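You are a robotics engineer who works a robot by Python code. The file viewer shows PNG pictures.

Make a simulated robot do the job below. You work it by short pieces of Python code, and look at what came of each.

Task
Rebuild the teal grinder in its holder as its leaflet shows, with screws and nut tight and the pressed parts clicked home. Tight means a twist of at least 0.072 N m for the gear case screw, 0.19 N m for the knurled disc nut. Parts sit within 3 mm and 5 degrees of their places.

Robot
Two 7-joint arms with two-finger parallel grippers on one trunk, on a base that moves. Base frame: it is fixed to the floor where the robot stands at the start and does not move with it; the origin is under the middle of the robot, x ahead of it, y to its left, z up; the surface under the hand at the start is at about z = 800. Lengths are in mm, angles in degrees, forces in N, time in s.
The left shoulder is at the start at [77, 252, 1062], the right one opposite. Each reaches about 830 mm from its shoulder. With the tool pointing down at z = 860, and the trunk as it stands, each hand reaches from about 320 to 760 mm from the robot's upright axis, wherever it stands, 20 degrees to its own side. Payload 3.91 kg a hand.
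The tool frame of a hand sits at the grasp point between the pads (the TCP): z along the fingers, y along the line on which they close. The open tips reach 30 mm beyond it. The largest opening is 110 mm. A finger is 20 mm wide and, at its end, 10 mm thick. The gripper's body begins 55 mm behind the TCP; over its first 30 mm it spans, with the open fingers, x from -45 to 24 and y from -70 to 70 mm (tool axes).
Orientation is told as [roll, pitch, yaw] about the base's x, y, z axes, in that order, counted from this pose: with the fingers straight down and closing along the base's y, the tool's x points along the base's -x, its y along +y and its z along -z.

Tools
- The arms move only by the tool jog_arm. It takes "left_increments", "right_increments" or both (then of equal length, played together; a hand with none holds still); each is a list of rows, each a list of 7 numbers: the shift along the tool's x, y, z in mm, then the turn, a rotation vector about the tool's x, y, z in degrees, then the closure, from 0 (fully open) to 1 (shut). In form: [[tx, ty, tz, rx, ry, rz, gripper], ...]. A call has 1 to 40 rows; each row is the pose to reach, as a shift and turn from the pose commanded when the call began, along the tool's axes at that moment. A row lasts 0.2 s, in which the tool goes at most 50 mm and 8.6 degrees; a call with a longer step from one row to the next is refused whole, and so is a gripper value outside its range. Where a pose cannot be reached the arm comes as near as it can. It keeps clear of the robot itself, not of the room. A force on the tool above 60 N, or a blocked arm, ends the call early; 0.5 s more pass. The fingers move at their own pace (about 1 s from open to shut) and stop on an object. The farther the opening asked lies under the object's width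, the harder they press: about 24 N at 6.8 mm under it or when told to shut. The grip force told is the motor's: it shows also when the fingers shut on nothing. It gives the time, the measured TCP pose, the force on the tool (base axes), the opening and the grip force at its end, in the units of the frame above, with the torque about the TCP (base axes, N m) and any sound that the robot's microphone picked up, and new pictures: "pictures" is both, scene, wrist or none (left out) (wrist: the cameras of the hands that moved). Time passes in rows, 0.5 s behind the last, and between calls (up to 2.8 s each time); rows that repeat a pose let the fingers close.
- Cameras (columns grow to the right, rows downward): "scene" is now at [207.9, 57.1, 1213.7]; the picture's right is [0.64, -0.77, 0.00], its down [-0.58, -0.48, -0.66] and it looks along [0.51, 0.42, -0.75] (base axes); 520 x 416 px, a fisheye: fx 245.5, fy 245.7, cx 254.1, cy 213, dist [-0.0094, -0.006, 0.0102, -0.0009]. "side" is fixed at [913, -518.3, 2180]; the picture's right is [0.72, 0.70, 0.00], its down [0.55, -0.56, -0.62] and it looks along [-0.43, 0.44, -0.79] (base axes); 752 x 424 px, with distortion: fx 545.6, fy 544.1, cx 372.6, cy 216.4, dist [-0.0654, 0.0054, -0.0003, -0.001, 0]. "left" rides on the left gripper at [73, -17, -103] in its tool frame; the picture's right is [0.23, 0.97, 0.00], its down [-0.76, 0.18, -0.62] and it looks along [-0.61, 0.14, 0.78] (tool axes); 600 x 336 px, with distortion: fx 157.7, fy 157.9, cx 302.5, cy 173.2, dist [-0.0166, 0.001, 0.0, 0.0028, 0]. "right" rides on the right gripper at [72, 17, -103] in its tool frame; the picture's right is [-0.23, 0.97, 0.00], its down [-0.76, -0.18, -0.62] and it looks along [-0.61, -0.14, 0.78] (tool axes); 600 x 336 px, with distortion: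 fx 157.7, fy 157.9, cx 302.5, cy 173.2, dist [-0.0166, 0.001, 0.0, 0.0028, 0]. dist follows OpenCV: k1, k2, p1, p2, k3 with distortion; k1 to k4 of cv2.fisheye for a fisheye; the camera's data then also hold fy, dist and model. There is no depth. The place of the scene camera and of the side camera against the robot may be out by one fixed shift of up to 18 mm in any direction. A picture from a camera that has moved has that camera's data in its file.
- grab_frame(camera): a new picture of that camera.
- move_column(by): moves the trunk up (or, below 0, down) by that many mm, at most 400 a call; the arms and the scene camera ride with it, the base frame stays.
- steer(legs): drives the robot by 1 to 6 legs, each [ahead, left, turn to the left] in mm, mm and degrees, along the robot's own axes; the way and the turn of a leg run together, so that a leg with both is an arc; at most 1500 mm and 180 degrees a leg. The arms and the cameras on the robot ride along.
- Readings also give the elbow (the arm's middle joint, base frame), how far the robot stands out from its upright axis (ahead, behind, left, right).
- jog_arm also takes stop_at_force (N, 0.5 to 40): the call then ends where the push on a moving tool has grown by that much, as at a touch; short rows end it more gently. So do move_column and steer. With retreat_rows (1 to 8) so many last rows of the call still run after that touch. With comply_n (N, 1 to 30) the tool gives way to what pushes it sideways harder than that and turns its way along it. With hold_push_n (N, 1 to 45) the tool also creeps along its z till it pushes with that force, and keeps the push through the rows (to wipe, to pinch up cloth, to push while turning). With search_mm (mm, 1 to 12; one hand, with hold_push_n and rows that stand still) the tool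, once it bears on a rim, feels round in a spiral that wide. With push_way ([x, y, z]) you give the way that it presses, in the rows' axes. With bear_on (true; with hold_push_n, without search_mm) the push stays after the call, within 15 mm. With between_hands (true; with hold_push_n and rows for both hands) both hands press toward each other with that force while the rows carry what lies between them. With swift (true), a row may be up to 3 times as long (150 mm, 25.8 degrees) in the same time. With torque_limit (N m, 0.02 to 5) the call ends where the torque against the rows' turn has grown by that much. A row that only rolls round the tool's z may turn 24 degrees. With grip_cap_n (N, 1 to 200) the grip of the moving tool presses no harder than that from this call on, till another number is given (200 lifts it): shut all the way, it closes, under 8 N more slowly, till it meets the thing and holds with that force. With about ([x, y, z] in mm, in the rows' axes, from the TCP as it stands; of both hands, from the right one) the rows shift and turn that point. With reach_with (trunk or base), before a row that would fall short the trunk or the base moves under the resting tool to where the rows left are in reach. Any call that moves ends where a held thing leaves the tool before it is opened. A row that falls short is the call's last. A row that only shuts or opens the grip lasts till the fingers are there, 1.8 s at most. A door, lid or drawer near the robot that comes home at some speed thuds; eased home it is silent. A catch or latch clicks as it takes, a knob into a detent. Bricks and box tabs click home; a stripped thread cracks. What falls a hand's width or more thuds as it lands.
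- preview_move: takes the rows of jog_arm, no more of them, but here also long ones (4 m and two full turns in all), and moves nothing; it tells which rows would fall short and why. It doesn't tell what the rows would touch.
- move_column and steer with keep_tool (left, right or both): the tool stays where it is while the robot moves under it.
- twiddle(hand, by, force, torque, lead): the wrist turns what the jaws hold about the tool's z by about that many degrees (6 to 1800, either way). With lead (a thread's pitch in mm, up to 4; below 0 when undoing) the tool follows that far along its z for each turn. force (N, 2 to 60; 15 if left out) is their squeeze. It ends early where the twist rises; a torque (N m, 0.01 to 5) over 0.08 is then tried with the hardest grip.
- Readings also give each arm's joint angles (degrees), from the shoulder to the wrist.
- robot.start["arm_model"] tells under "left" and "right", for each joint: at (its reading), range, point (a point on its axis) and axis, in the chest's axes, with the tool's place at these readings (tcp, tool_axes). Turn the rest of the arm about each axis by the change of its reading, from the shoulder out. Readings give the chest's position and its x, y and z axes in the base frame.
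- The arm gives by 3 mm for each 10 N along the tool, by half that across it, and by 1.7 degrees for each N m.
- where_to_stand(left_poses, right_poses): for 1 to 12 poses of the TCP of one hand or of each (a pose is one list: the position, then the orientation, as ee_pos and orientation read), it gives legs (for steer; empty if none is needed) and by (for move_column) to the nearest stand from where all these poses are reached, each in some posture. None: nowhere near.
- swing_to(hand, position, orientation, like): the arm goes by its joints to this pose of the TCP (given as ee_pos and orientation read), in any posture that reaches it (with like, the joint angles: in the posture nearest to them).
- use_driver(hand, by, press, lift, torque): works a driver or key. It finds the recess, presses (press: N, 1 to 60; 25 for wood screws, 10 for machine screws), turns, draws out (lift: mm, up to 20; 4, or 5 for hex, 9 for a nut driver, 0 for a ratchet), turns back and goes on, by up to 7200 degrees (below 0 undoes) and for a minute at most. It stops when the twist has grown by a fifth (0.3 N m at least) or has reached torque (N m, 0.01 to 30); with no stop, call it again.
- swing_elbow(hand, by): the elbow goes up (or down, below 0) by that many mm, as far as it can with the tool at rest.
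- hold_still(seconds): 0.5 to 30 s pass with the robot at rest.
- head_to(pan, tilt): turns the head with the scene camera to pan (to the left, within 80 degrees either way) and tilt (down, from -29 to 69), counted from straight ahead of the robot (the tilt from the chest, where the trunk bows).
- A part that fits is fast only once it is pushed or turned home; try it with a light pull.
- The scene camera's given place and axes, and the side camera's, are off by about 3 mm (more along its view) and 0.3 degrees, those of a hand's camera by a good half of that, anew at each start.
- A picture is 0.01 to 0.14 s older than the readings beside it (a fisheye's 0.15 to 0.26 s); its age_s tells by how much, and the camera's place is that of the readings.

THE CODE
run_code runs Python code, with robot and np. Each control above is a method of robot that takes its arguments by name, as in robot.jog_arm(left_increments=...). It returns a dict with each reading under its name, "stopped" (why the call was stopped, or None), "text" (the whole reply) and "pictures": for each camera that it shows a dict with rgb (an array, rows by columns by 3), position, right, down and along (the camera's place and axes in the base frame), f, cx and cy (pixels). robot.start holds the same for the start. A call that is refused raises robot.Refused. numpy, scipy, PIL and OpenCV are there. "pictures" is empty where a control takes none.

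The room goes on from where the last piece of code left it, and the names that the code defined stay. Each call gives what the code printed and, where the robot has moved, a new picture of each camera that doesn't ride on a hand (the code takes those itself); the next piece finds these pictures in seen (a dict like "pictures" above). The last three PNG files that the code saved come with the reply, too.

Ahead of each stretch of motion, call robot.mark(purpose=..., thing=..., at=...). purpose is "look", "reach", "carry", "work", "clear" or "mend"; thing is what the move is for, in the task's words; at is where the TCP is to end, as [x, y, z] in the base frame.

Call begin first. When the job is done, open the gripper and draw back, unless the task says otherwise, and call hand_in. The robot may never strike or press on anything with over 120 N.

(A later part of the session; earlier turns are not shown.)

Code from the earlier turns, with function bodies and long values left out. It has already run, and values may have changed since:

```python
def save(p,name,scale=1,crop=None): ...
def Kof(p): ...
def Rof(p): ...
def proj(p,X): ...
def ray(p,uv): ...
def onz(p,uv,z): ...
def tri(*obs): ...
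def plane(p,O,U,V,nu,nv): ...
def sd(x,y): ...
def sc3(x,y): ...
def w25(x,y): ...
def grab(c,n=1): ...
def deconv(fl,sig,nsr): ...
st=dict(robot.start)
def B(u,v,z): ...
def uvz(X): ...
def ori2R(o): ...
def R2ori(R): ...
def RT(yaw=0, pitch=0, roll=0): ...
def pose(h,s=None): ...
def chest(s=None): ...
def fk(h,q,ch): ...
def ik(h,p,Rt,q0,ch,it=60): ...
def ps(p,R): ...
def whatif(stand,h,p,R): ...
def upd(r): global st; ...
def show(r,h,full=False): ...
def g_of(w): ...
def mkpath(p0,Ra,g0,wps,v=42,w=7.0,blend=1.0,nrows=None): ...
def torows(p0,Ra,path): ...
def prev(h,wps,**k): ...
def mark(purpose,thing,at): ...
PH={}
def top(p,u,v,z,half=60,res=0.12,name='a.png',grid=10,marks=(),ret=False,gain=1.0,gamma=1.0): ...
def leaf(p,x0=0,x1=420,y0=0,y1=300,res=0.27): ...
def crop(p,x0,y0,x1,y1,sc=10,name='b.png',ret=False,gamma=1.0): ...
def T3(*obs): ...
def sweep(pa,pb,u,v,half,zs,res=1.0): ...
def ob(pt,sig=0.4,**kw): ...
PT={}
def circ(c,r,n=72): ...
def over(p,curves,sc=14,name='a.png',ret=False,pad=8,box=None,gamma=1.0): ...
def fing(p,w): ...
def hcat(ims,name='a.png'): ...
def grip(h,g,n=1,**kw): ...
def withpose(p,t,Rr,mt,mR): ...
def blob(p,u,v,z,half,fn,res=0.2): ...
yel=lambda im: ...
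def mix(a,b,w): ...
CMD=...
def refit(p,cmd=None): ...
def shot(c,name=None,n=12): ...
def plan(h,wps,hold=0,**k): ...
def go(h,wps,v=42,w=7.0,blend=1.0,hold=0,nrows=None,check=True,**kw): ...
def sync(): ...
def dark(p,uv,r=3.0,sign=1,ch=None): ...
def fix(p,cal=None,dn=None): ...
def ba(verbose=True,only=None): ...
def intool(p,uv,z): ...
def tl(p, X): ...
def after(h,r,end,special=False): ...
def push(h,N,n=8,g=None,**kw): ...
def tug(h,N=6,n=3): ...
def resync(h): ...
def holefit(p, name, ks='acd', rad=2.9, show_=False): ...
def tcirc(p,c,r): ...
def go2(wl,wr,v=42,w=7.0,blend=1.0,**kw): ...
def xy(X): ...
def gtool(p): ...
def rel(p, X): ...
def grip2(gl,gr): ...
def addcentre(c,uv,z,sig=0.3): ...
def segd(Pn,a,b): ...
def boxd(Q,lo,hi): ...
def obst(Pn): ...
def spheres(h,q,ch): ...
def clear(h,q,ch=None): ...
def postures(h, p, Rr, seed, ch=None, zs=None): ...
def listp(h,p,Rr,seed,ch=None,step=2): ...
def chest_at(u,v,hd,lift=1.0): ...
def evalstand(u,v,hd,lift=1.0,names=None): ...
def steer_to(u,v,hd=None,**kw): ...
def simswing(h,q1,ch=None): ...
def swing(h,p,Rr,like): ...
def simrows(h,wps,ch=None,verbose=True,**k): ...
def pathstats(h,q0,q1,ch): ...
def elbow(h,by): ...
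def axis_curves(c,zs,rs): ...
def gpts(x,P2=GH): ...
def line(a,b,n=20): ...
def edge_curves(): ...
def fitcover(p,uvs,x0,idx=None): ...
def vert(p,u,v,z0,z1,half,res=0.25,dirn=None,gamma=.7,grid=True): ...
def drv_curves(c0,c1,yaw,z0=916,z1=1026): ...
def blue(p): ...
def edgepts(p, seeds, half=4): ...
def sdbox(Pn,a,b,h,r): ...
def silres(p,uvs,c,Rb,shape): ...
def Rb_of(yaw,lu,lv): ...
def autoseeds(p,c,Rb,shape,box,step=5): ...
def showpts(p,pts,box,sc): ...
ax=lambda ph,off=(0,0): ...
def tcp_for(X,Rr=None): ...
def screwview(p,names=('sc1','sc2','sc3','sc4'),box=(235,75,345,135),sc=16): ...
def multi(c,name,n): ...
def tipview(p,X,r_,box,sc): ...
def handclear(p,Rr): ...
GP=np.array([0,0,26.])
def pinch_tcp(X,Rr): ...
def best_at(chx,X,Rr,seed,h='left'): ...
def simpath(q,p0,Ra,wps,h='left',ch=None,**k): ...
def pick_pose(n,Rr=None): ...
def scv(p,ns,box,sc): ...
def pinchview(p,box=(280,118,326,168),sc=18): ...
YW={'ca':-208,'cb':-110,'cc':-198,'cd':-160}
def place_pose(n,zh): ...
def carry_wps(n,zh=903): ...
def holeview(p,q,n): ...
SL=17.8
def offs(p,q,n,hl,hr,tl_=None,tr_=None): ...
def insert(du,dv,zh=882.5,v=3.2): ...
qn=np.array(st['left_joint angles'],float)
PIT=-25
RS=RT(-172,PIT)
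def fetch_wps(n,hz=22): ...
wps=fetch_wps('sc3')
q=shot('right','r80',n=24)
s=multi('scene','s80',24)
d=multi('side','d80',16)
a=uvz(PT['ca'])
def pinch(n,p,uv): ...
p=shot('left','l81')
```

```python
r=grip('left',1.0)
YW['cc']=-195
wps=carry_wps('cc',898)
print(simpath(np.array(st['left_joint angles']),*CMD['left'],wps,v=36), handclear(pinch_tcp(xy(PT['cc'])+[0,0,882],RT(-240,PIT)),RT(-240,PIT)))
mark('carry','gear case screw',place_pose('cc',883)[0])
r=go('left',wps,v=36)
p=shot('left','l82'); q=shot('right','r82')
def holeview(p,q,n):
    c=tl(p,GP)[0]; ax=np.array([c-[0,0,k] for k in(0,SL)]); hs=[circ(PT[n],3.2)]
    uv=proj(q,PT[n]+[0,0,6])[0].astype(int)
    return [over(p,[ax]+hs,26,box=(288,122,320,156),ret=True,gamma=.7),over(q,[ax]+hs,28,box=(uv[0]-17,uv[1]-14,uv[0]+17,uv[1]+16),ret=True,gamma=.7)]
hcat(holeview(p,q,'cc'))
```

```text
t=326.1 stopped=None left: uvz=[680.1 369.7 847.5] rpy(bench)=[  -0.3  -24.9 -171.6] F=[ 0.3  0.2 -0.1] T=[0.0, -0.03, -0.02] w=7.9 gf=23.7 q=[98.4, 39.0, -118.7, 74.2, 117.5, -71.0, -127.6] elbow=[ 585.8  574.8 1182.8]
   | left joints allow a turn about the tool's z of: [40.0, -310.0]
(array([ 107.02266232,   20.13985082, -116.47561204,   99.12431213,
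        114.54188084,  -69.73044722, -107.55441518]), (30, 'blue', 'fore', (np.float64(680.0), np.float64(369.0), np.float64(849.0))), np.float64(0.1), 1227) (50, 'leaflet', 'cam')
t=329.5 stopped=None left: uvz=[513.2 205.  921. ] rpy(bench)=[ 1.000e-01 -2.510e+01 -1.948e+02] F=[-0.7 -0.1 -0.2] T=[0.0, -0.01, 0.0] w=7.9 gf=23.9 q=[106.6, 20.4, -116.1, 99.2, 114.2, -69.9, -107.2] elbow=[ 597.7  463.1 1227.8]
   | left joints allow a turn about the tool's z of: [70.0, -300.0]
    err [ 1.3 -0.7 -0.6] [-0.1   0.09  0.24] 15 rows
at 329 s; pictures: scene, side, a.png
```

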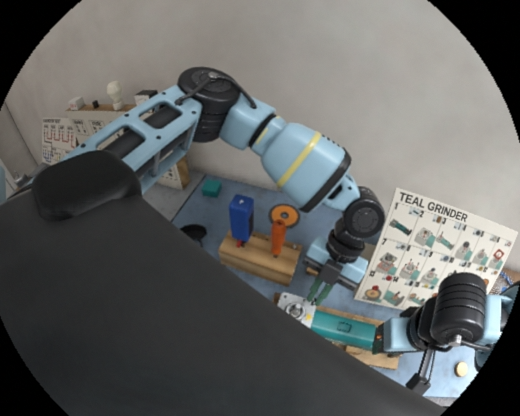

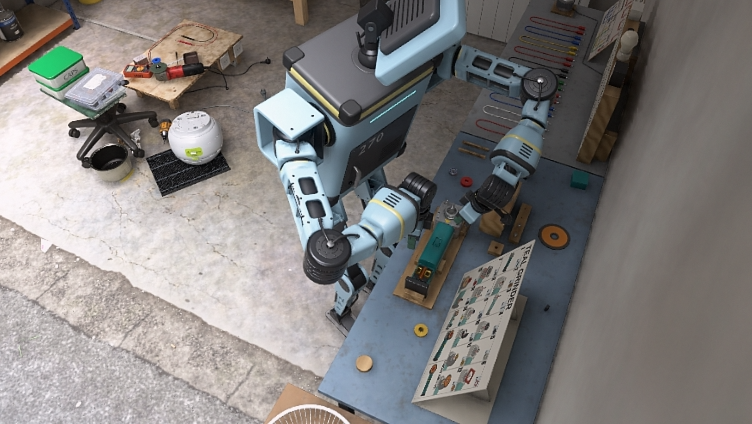

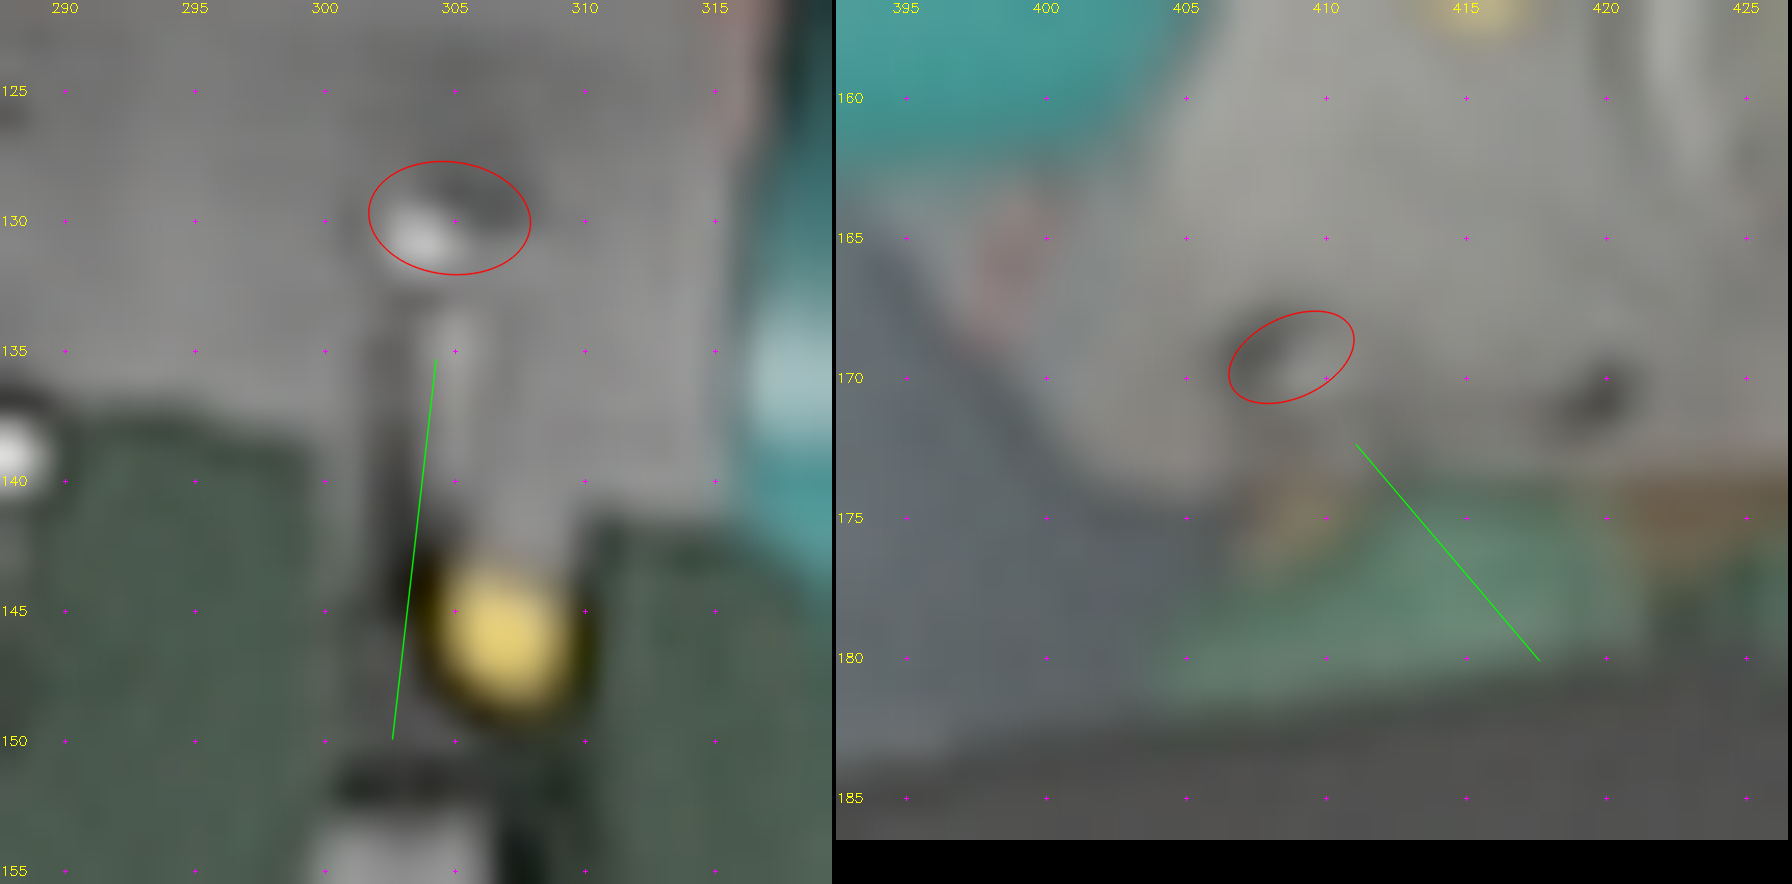

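```python
o=offs(p,q,'cc',(304.8,129.9),None,(304.0,135.1)); print(o, offs(p,q,'cc',(304.8,129.9),None))
r=insert(*o['left'],zh=878.5,v=2.6)
p=shot('left','l83'); print('head z',tl(p,GP)[0][2])
hcat([crop(p,280,120,326,168,18,ret=True,gamma=.7)])
```

```text
{'left': array([-0.4, -0.1])} {'left': array([-0.2,  0.1])}
t=332.1 stopped=stopped in row 10 (left hand): the force on the tool changed by as much as was asked; the commanded pose now lies on the row's line, as far along as the tool got left: uvz=[512.  204.9 904. ] rpy(bench)=[ 1.000e-01 -2.510e+01 -1.948e+02] F=[-0.5  0.4  0.1] T=[-0.02, -0.02, 0.01] w=7.9 gf=24.1 q=[104.4, 19.8, -116.6, 97.7, 112.6, -69.0, -107.7] elbow=[ 597.1  462.1 1214.7]
   | left joints allow a turn about the tool's z of: [60.0, -300.0]
   | stopped in row 10 (left hand): the force on the tool changed by as much as was asked; the commanded pose now lies on the row's line, as far along as the tool got
    err [ 0.1 -0.5  1.9] [-0.07  0.07  0.17] 10 rows
head z 880.3712189022139
at 332 s; pictures: scene, side, a.png
```

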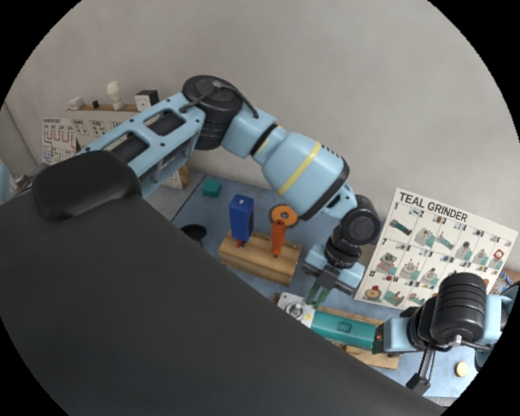

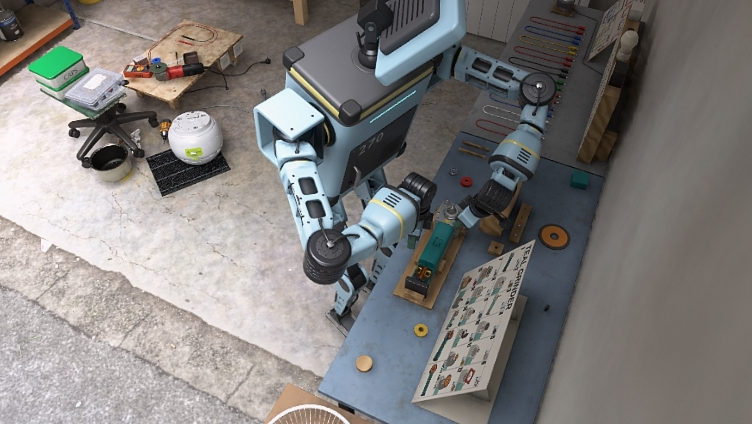

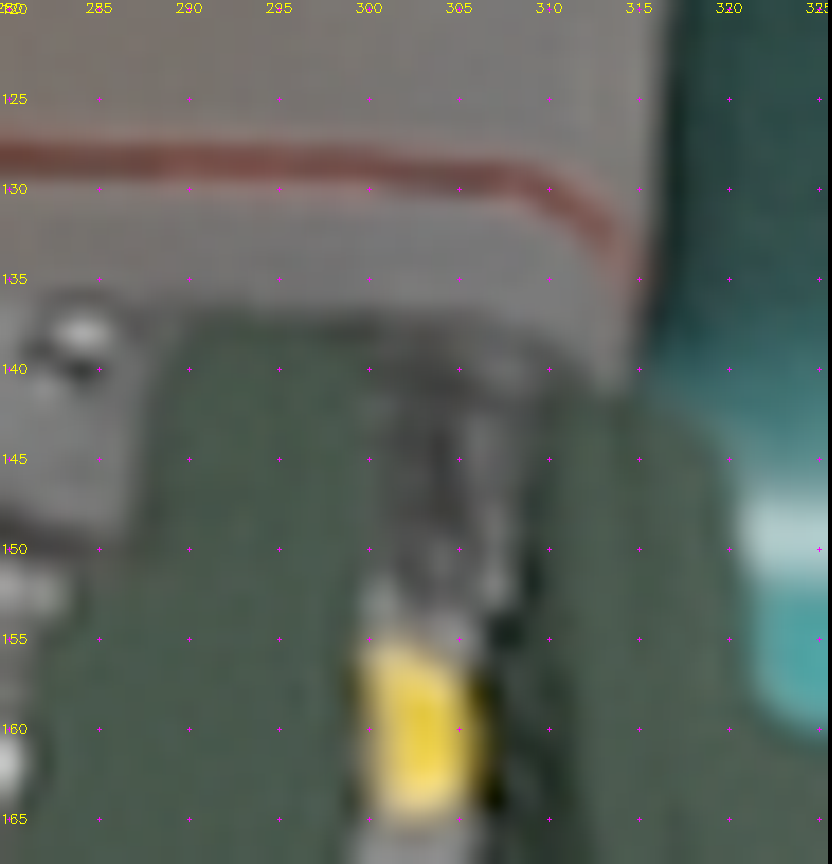

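```python
mark('clear','gear case screw',xy(CMD['left'][0])+[0,0,975])
r=grip('left',g_of(15)); resync('left')
p=shot('left','l84')
PIT=-22; RS=RT(-180,PIT)
wps=fetch_wps('sc2')
print(simpath(np.array(st['left_joint angles']),*CMD['left'],wps+[(pick_pose('sc2'),RS,0)]))
hcat([crop(p,280,120,326,168,18,ret=True,gamma=.7)])
```

```text
t=332.6 stopped=None left: uvz=[511.  207.  903.8] rpy(bench)=[ 1.000e-01 -2.510e+01 -1.948e+02] F=[ 0.2 -0.5 -0.3] T=[-0.01, -0.03, 0.02] w=14.9 gf=0.1 q=[104.4, 19.9, -116.6, 97.9, 112.5, -69.0, -107.6] elbow=[ 598.2  462.6 1212.5]
   | left joints allow a turn about the tool's z of: [60.0, -300.0]
(array([  98.25338488,   32.76094477, -117.60122451,   72.74151391,
        114.00792811,  -71.48337792, -129.26197019]), (24, 'blue', 'fore', (np.float64(680.0), np.float64(326.0), np.float64(848.0))), np.float64(0.1), 1181)
at 333 s; pictures: scene, side, a.png
```

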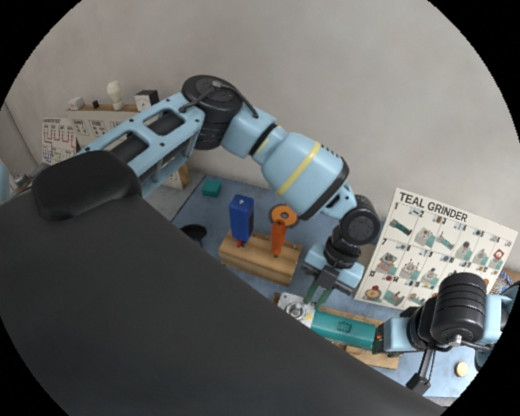

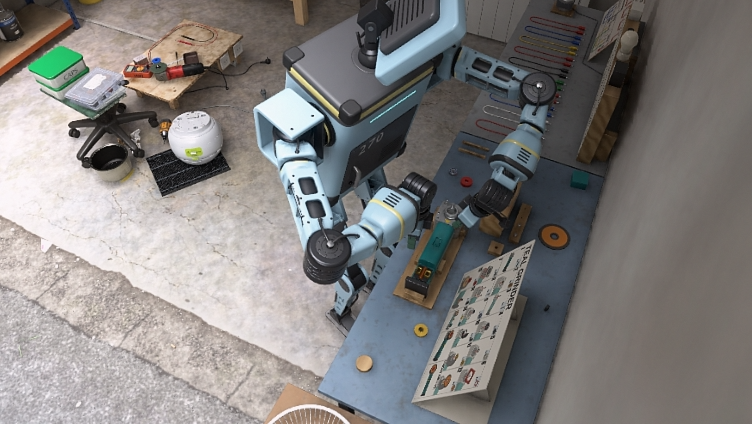

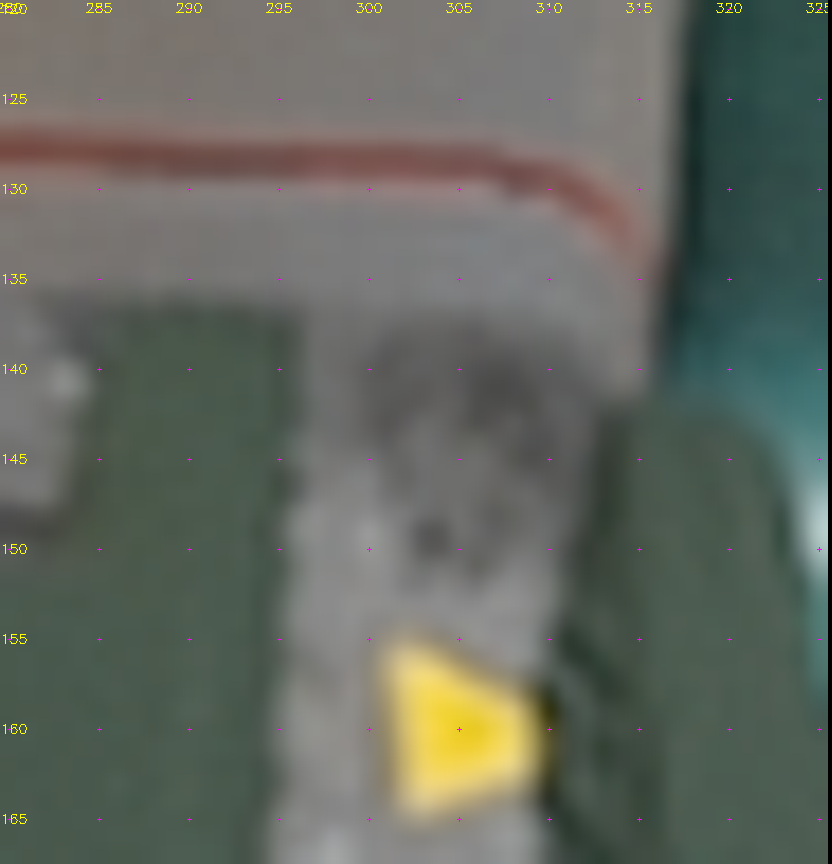

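```python
import inspect
print(PIT,YW,GP,SL)
print([(np.round(uvz(w[0]),1),w[2]) for w in wps])
print({k:np.round(uvz(v),1) for k,v in PT.items() if k.startswith('sc') or k in('ca','cb','cc','cd')})
```

```text
-22 {'ca': -208, 'cb': -110, 'cc': -195, 'cd': -160} [ 0.  0. 26.] 17.8
[(array([511. , 207. , 928.8]), 0.8636363636363636), (array([511., 207., 975.]), 0.8363636363636364), (array([600., 232., 980.]), 0.8363636363636364), (array([686., 255., 968.]), 0.8363636363636364), (array([688.4, 327.1, 922.7]), 0.8363636363636364), (array([680.4, 327.1, 869.7]), 0.8363636363636364)]
{'sc1': array([670.6, 286.7, 825.7]), 'sc2': array([670.7, 326.4, 825.5]), 'sc3': array([670.6, 366.6, 825.3]), 'sc4': array([670.7, 406.8, 825.3]), 'ca': array([439.3, 270.3, 872.3]), 'cb': array([500.7, 270.1, 872.8]), 'cc': array([501.3, 208.5, 872.1]), 'cd': array([439.5, 208.3, 872.5])}
at 333 s; pictures: none, as the robot has not moved
```

```python
mark('reach','gear case screw',pick_pose('sc2'))
r=go('left',wps)
print(clear('left',st['left_joint angles']))
p=shot('left','l90',3)
hcat([pinchview(p), over(p,[circ(PT['sc2'],4.5)],14,box=(275,110,335,175),ret=True,gamma=.8)])
```

```text
t=335.5 stopped=None left: uvz=[680.  325.9 869.4] rpy(bench)=[  -0.2  -22.  -180.3] F=[ 0.4 -0.4 -0.5] T=[0.0, 0.01, -0.02] w=18.9 gf=0.1 q=[100.6, 34.2, -116.8, 75.5, 113.8, -73.4, -128.0] elbow=[ 592.1  544.9 1191. ]
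   | left joints allow a turn about the tool's z of: [40.0, -310.0]
    err [-0.4 -1.2 -0.3] [ 0.18  0.06 -0.37] 12 rows
[(37, 'blue', 'fore'), (50, 'wall', 'cam')]
at 335 s; pictures: scene, side, a.png
```

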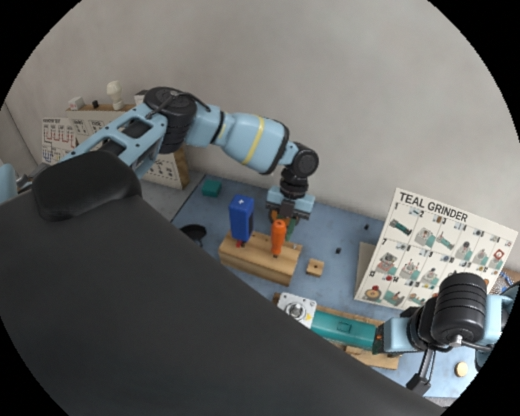

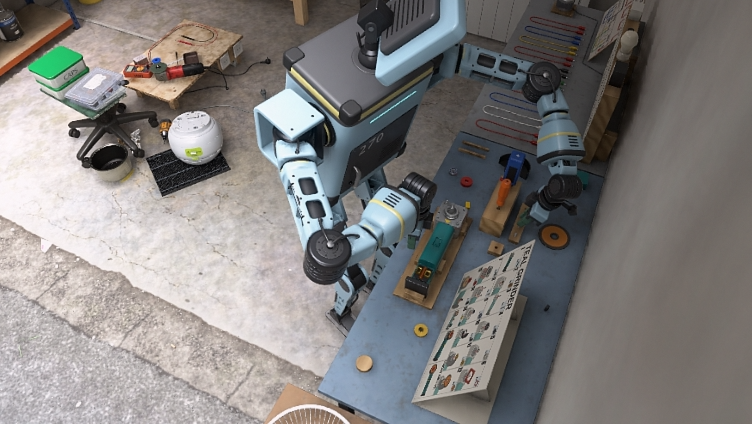

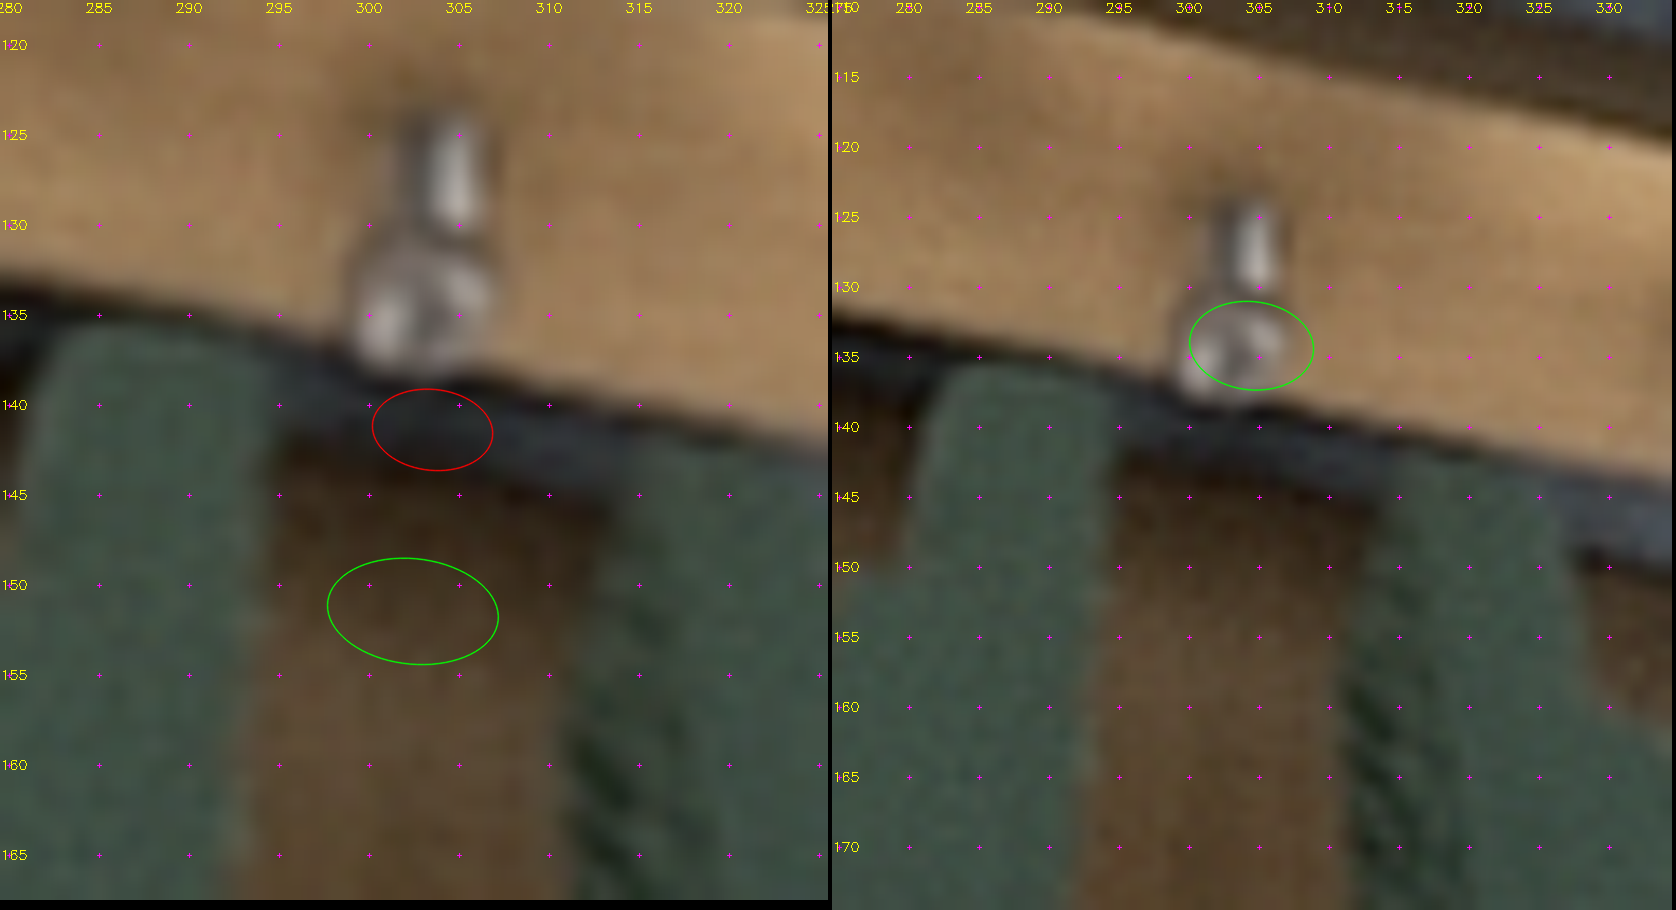

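```python
r=pinch('sc2',p,(302.8,135.0))
p=shot('left','l91',3); q=shot('right','r91',3)
uv=proj(q,PT['cc']+[0,0,6])[0].astype(int); uv2=proj(q,PT['ca']+[0,0,6])[0].astype(int)
hcat([pinchview(p), over(q,[circ(PT[n],3.2) for n in('ca','cb','cc','cd')],9,box=(385,105,500,190),ret=True,gamma=.8)])
```

```text
head by picture [669.1 327.7 825.5] offset [-1.5  1.2]
t=336.6 stopped=None left: uvz=[680.  327.9 847.4] rpy(bench)=[  -0.2  -22.1 -180.2] F=[ 0.8 -0.6  0. ] T=[-0.02, 0.01, 0.04] w=17.7 gf=0.1 q=[97.9, 33.2, -116.5, 73.1, 113.0, -72.2, -129.0] elbow=[ 592.2  541.4 1179.6]
   | left joints allow a turn about the tool's z of: [40.0, -310.0]
    err [ 0.8  0.1 -0.3] [ 0.14  0.15 -0.28] 4 rows
[(23, 'blue', 'fore'), (47, 'block', 'body')]
at 337 s; pictures: scene, side, a.png
```

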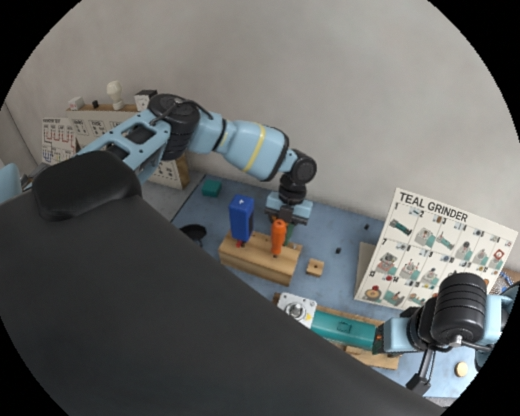

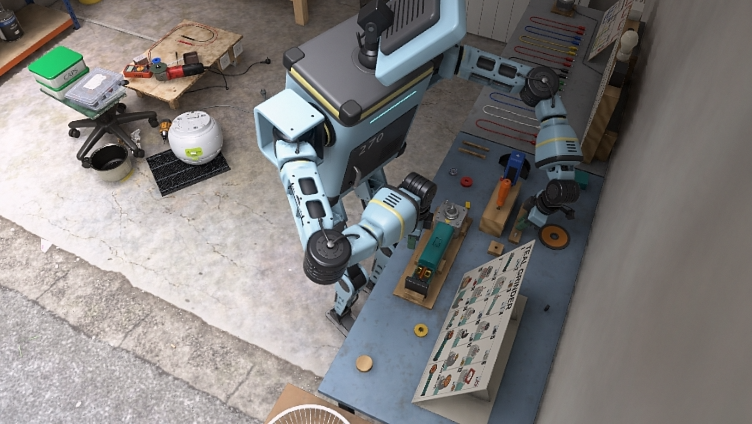

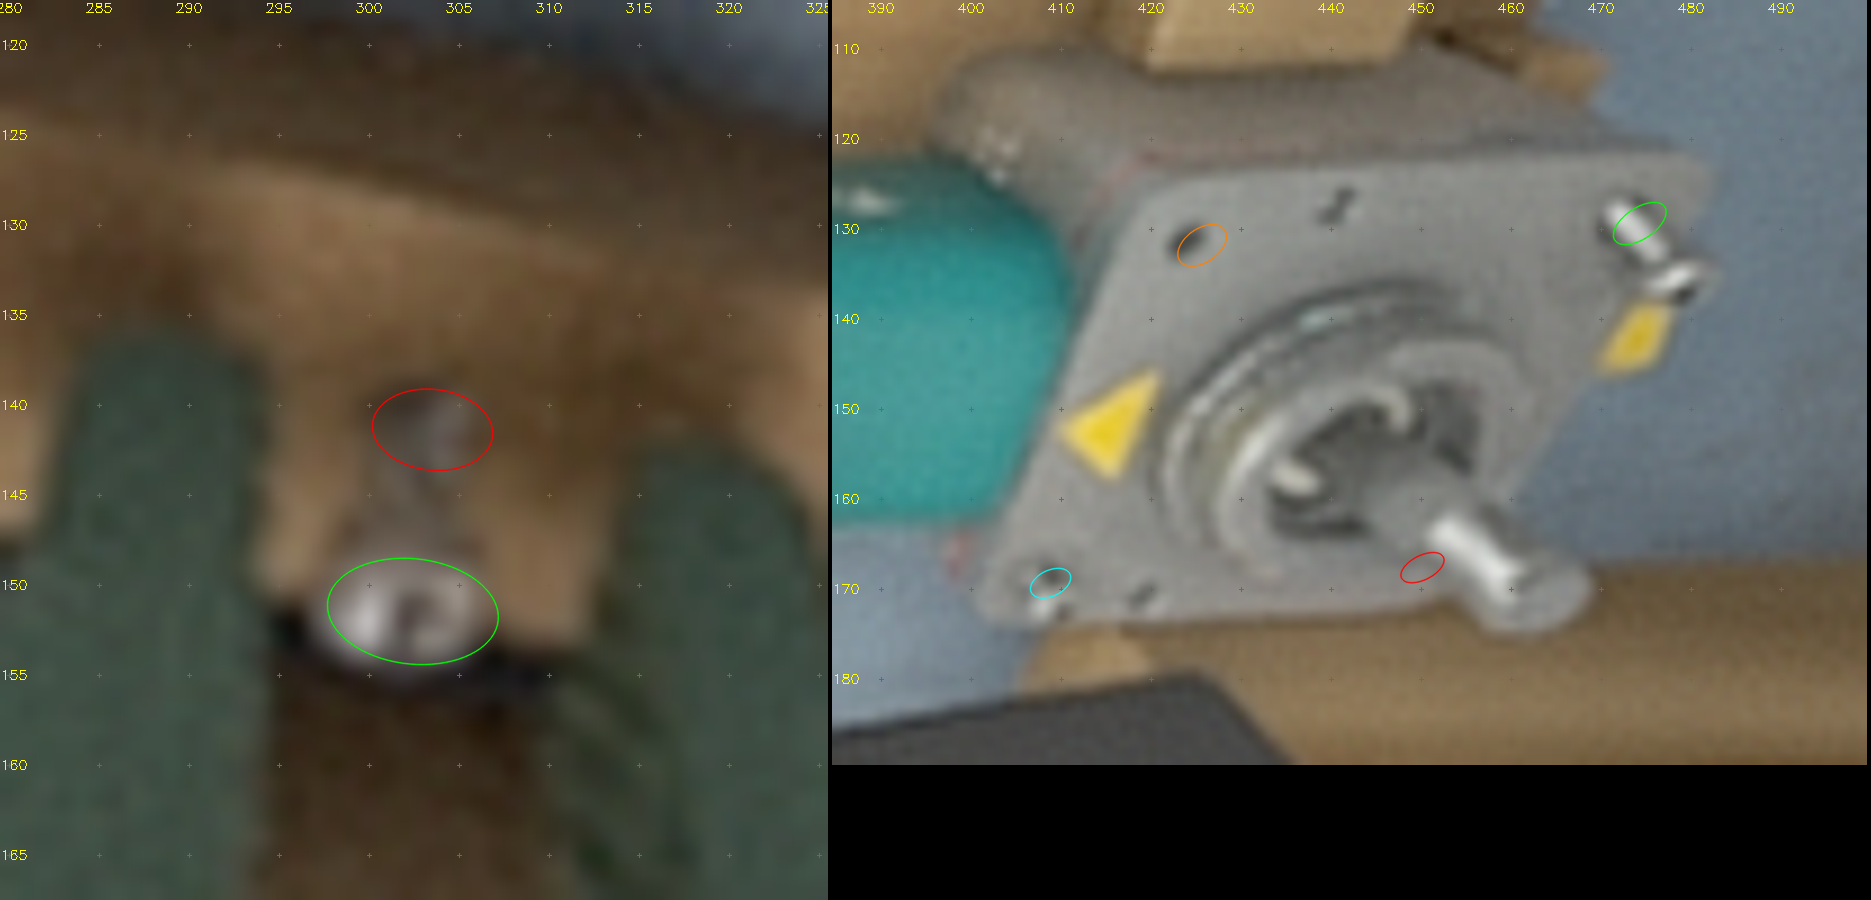

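```python
YW['cd']=-138
r=grip('left',1.0)
wps=carry_wps('cd',898)
print(handclear(*place_pose('cd',879)))
print(simpath(st['left_joint angles'],*CMD['left'],wps))
```

```text
t=337.2 stopped=None left: uvz=[680.  327.8 846.9] rpy(bench)=[  -0.2  -22.1 -180.2] F=[ 0.4  0.2 -0.2] T=[-0.04, -0.03, 0.0] w=7.9 gf=24.5 q=[97.8, 33.2, -116.4, 73.1, 112.9, -72.1, -129.0] elbow=[ 593.2  537.4 1179. ]
   | left joints allow a turn about the tool's z of: [40.0, -310.0]
(36, 'orange', 'cam')
(array([ 114.17543669,   27.37460447, -126.10376252,  125.8144721 ,
         88.94106773,  -39.29611758,  -27.40127266]), (24, 'blue', 'fore', (np.float64(679.0), np.float64(328.0), np.float64(850.0))), np.float64(0.2), 1259)
at 337 s; pictures: scene, side
```

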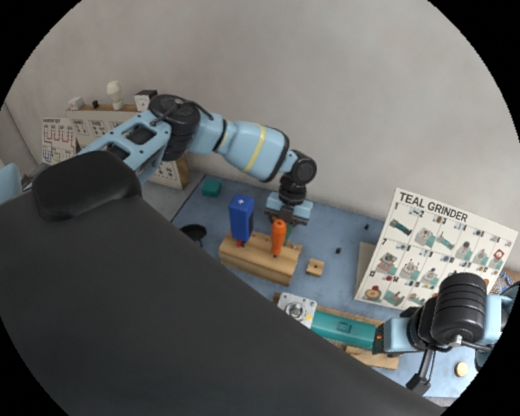

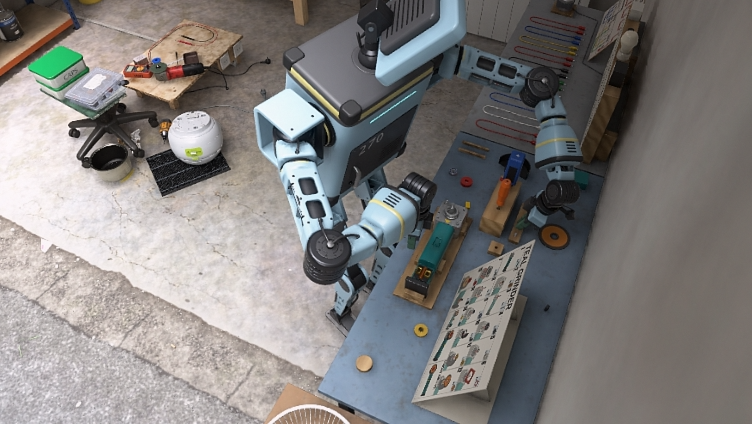

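```python
S=B(470.2,239.3,0)
def los(n,yaw,zh=898):
    Rr=RT(yaw,PIT); t=pinch_tcp(xy(PT[n])+[0,0,zh],Rr); cam=t+Rr@np.array([73,-17,-103.])
    best=1e9
    for s in np.linspace(0,1,200):
        X=PT[n]*(1-s)+cam*s
        d=np.linalg.norm(xy(X)-S)
        if X[2]<921: best=min(best,d-7)
        if X[2]<887: best=min(best,d-21)
    return round(best,1)
for yw in(-110,-120,-130,-138,-150,-160,-170):
    YW['cd']=yw; w=carry_wps('cd',898); w2=w+[(w[-1][0]-[0,0,19],w[-1][1],1.0)]
    s=simpath(st['left_joint angles'],*CMD['left'],w2)
    print(yw,los('cd',yw),handclear(*place_pose('cd',879)),np.round(s[0]),s[1][:3],s[2:])
```

```text
-110 11.7 (90, 'orange', 'cam') [ 112.   28. -130.  131.   59.  -38.   23.] (24, 'blue', 'fore') (np.float64(0.2), 1245)
-120 10.1 (68, 'orange', 'cam') [ 113.   27. -130.  129.   69.  -36.    6.] (24, 'blue', 'fore') (np.float64(0.3), 1251)
-130 2.9 (48, 'orange', 'cam') [ 113.   27. -129.  126.   79.  -36.  -13.] (24, 'blue', 'fore') (np.float64(0.2), 1251)
-138 -3.1 (36, 'orange', 'cam') [ 112.   26. -127.  124.   86.  -38.  -27.] (24, 'blue', 'fore') (np.float64(0.2), 1247)
-150 -1.7 (27, 'orange', 'cam') [ 110.   26. -125.  121.   94.  -43.  -45.] (24, 'blue', 'fore') (np.float64(0.2), 1238)
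-160 5.7 (31, 'orange', 'cam') [ 109.   25. -122.  118.   99.  -48.  -58.] (24, 'blue', 'fore') (np.float64(0.2), 1231)
-170 10.7 (45, 'orange', 'cam') [ 107.   23. -121.  116.  102.  -52.  -69.] (24, 'blue', 'fore') (np.float64(0.2), 1226)
at 337 s; pictures: none, as the robot has not moved
```

```python
YW['cd']=-170
wps=carry_wps('cd',898)
mark('carry','gear case screw',place_pose('cd',880)[0])
r=go('left',wps)
p=shot('left','l92',4); q=shot('right','r92',4)
hcat(holeview(p,q,'cd'))
```

```text
t=340.2 stopped=None left: uvz=[450.6 208.5 919.6] rpy(bench)=[ 1.00e-01 -2.18e+01 -1.70e+02] F=[ 0.2 -0.5  0. ] T=[0.04, 0.01, 0.03] w=7.9 gf=24.1 q=[109.8, 23.3, -120.3, 116.6, 104.2, -52.7, -69.3] elbow=[ 594.3  482.4 1242.6]
   | left joints allow a turn about the tool's z of: [100.0, -270.0]
    err [ 1.5 -1.5 -2.5] [ 0.02 -0.22  0.04] 13 rows
at 340 s; pictures: scene, side, a.png
```

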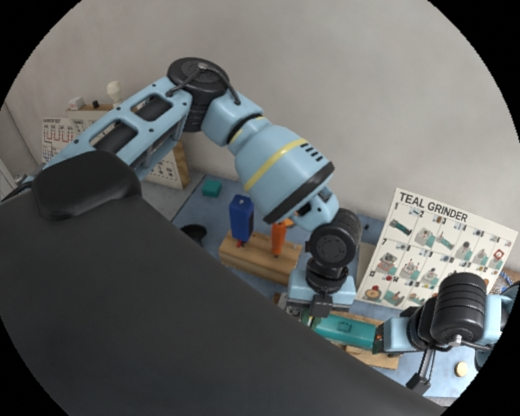

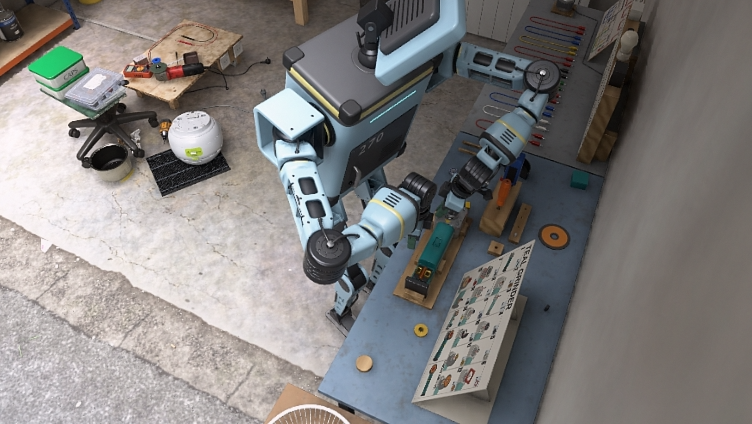

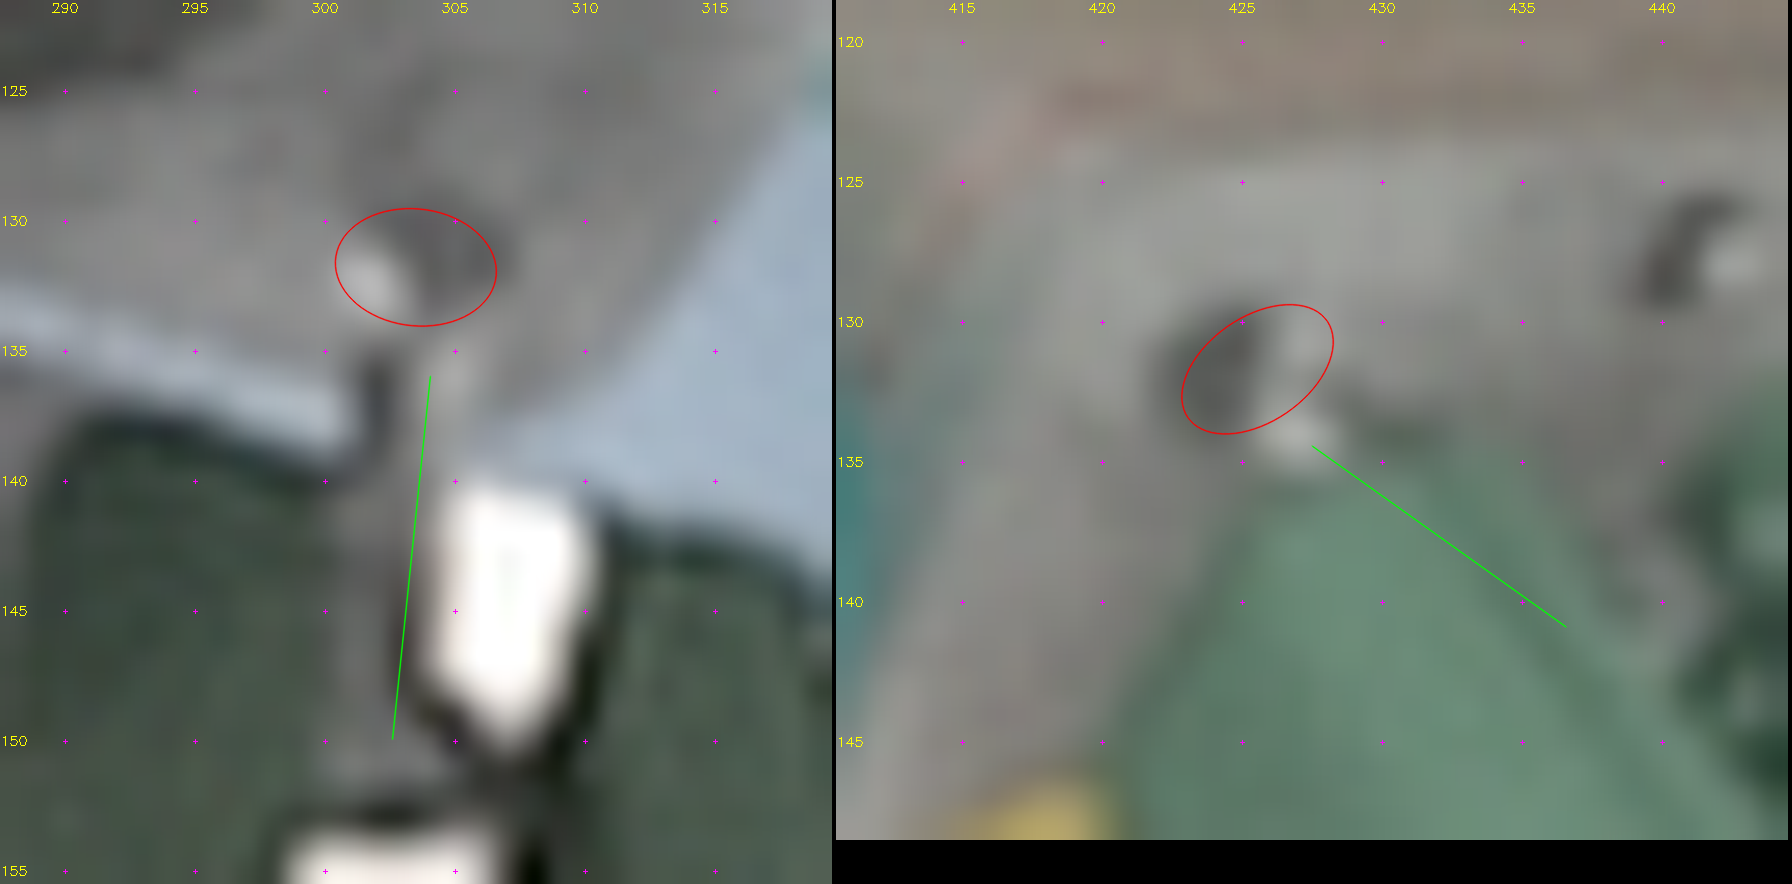

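```python
print(offs(p,q,'cd',(303.7,131.8),(425.2,131.7),(303.8,136.3),(427.8,134.3)))
print(uvz(tl(p,GP)[0]), uvz(CMD['left'][0]))
```

```text
{'left': array([-0.5,  0.4]), 'right': array([-0.6,  0.3]), 'both': array([-0.6 ,  0.41,  0.07])}
[440.4 207.5 896.5] [449.5 209.5 921.4]
at 340 s; pictures: none, as the robot has not moved
```

```python
r=insert(-0.6,0.4,zh=880.5)
p=shot('left','l93',3); q=shot('right','r93',3)
print(uvz(tl(p,GP)[0]))
hcat(holeview(p,q,'cd'))
```

```text
t=342.2 stopped=None left: uvz=[450.4 209.3 904.8] rpy(bench)=[ 1.00e-01 -2.18e+01 -1.70e+02] F=[-0.3  0.1  0. ] T=[0.01, -0.06, -0.03] w=7.9 gf=24.0 q=[107.9, 22.9, -121.2, 115.4, 102.4, -51.8, -69.5] elbow=[ 598.   477.5 1234.1]
   | left joints allow a turn about the tool's z of: [100.0, -260.0]
    err [ 1.4 -0.7  0.2] [ 0.01 -0.15  0.03] 8 rows
[440.3 207.9 880.6]
at 342 s; pictures: scene, side, a.png
```

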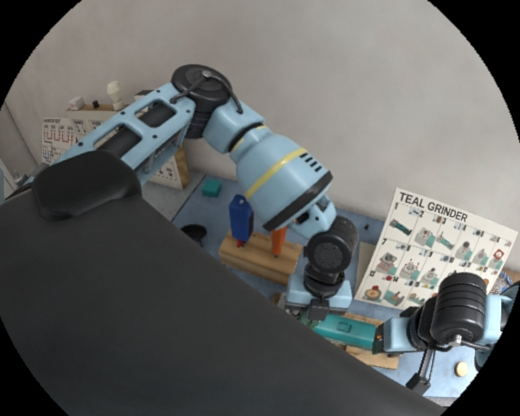

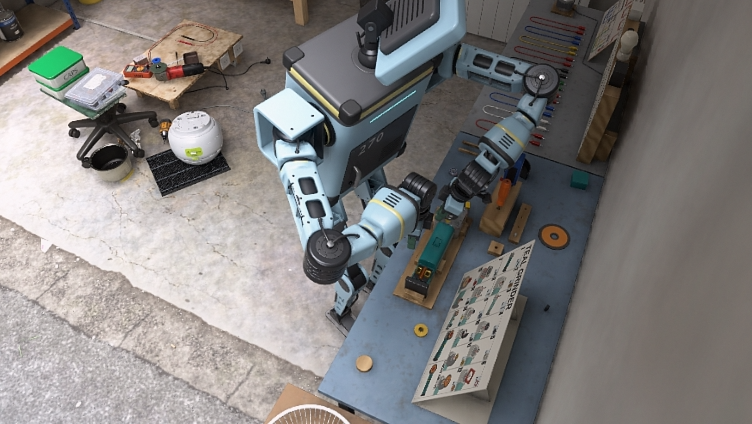

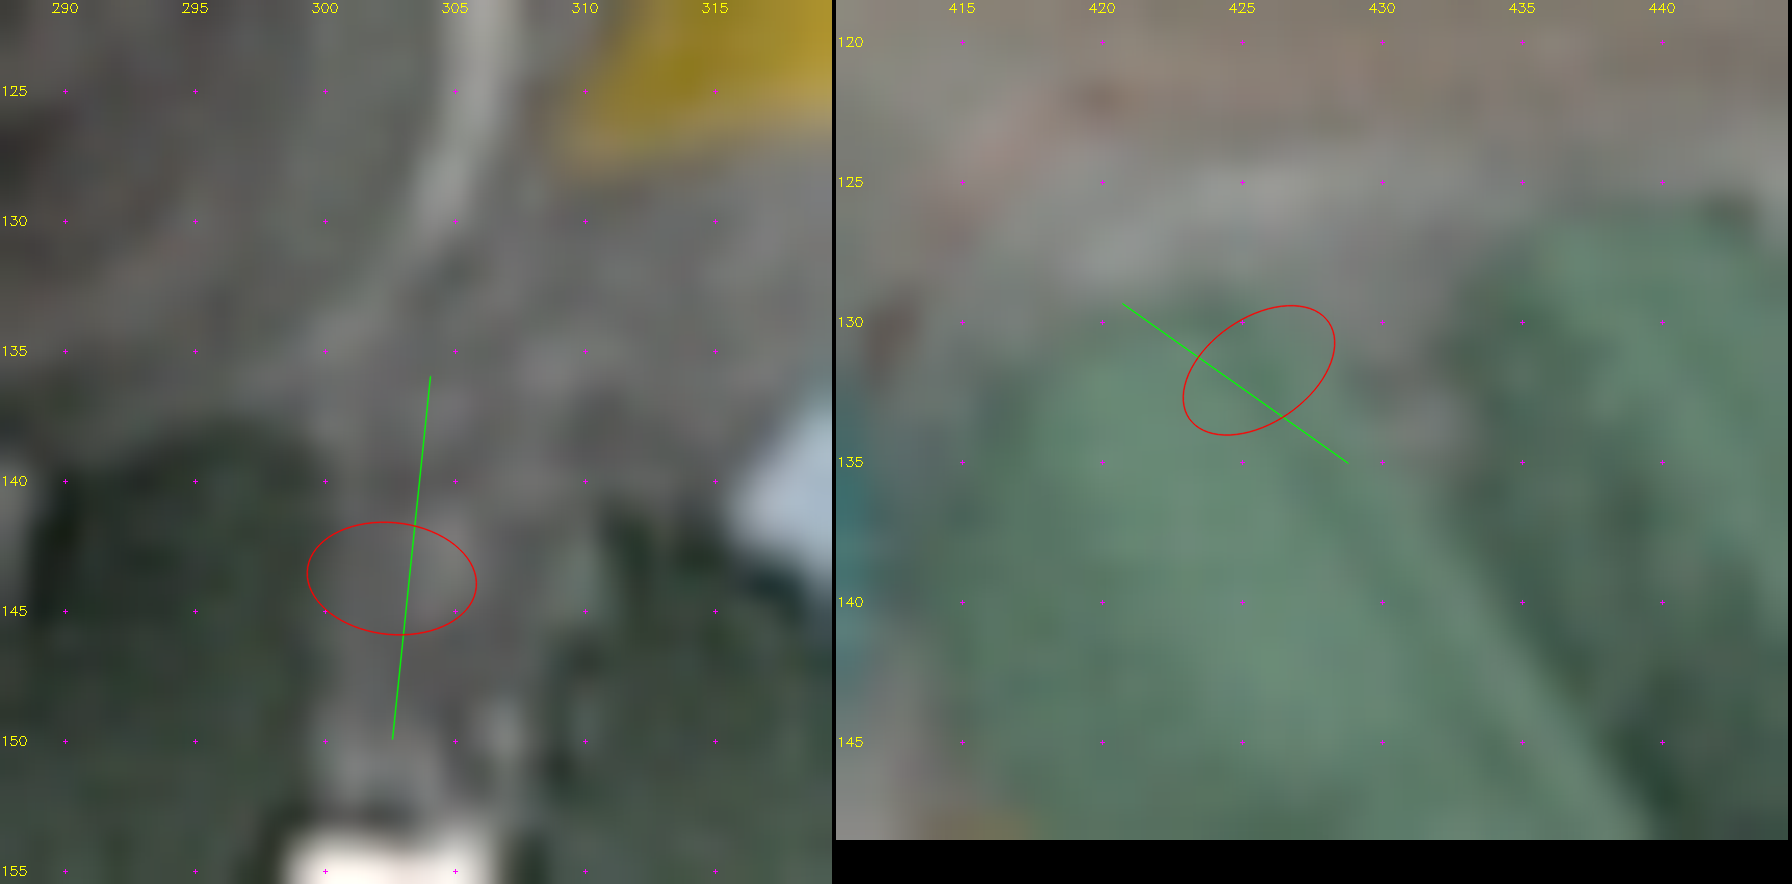

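```python
hcat([over(p,[],7,box=(240,90,370,210),ret=True,gamma=.7),over(q,[],8,box=(395,100,510,205),ret=True,gamma=.7)])
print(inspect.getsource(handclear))
```

```text
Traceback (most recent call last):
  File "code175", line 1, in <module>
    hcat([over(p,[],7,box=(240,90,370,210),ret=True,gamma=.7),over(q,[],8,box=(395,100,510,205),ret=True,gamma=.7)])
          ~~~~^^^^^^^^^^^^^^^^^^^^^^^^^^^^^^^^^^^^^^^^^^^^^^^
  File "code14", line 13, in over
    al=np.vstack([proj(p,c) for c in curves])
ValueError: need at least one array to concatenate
at 342 s; pictures: none, as the robot has not moved
```

```python
cs=[circ(B(470.2,239.3,920),7)]
hcat([over(p,cs,7,box=(240,90,370,210),ret=True,gamma=.7),over(q,cs,8,box=(395,100,510,205),ret=True,gamma=.7)])
```

```text
at 342 s; pictures: a.png
```

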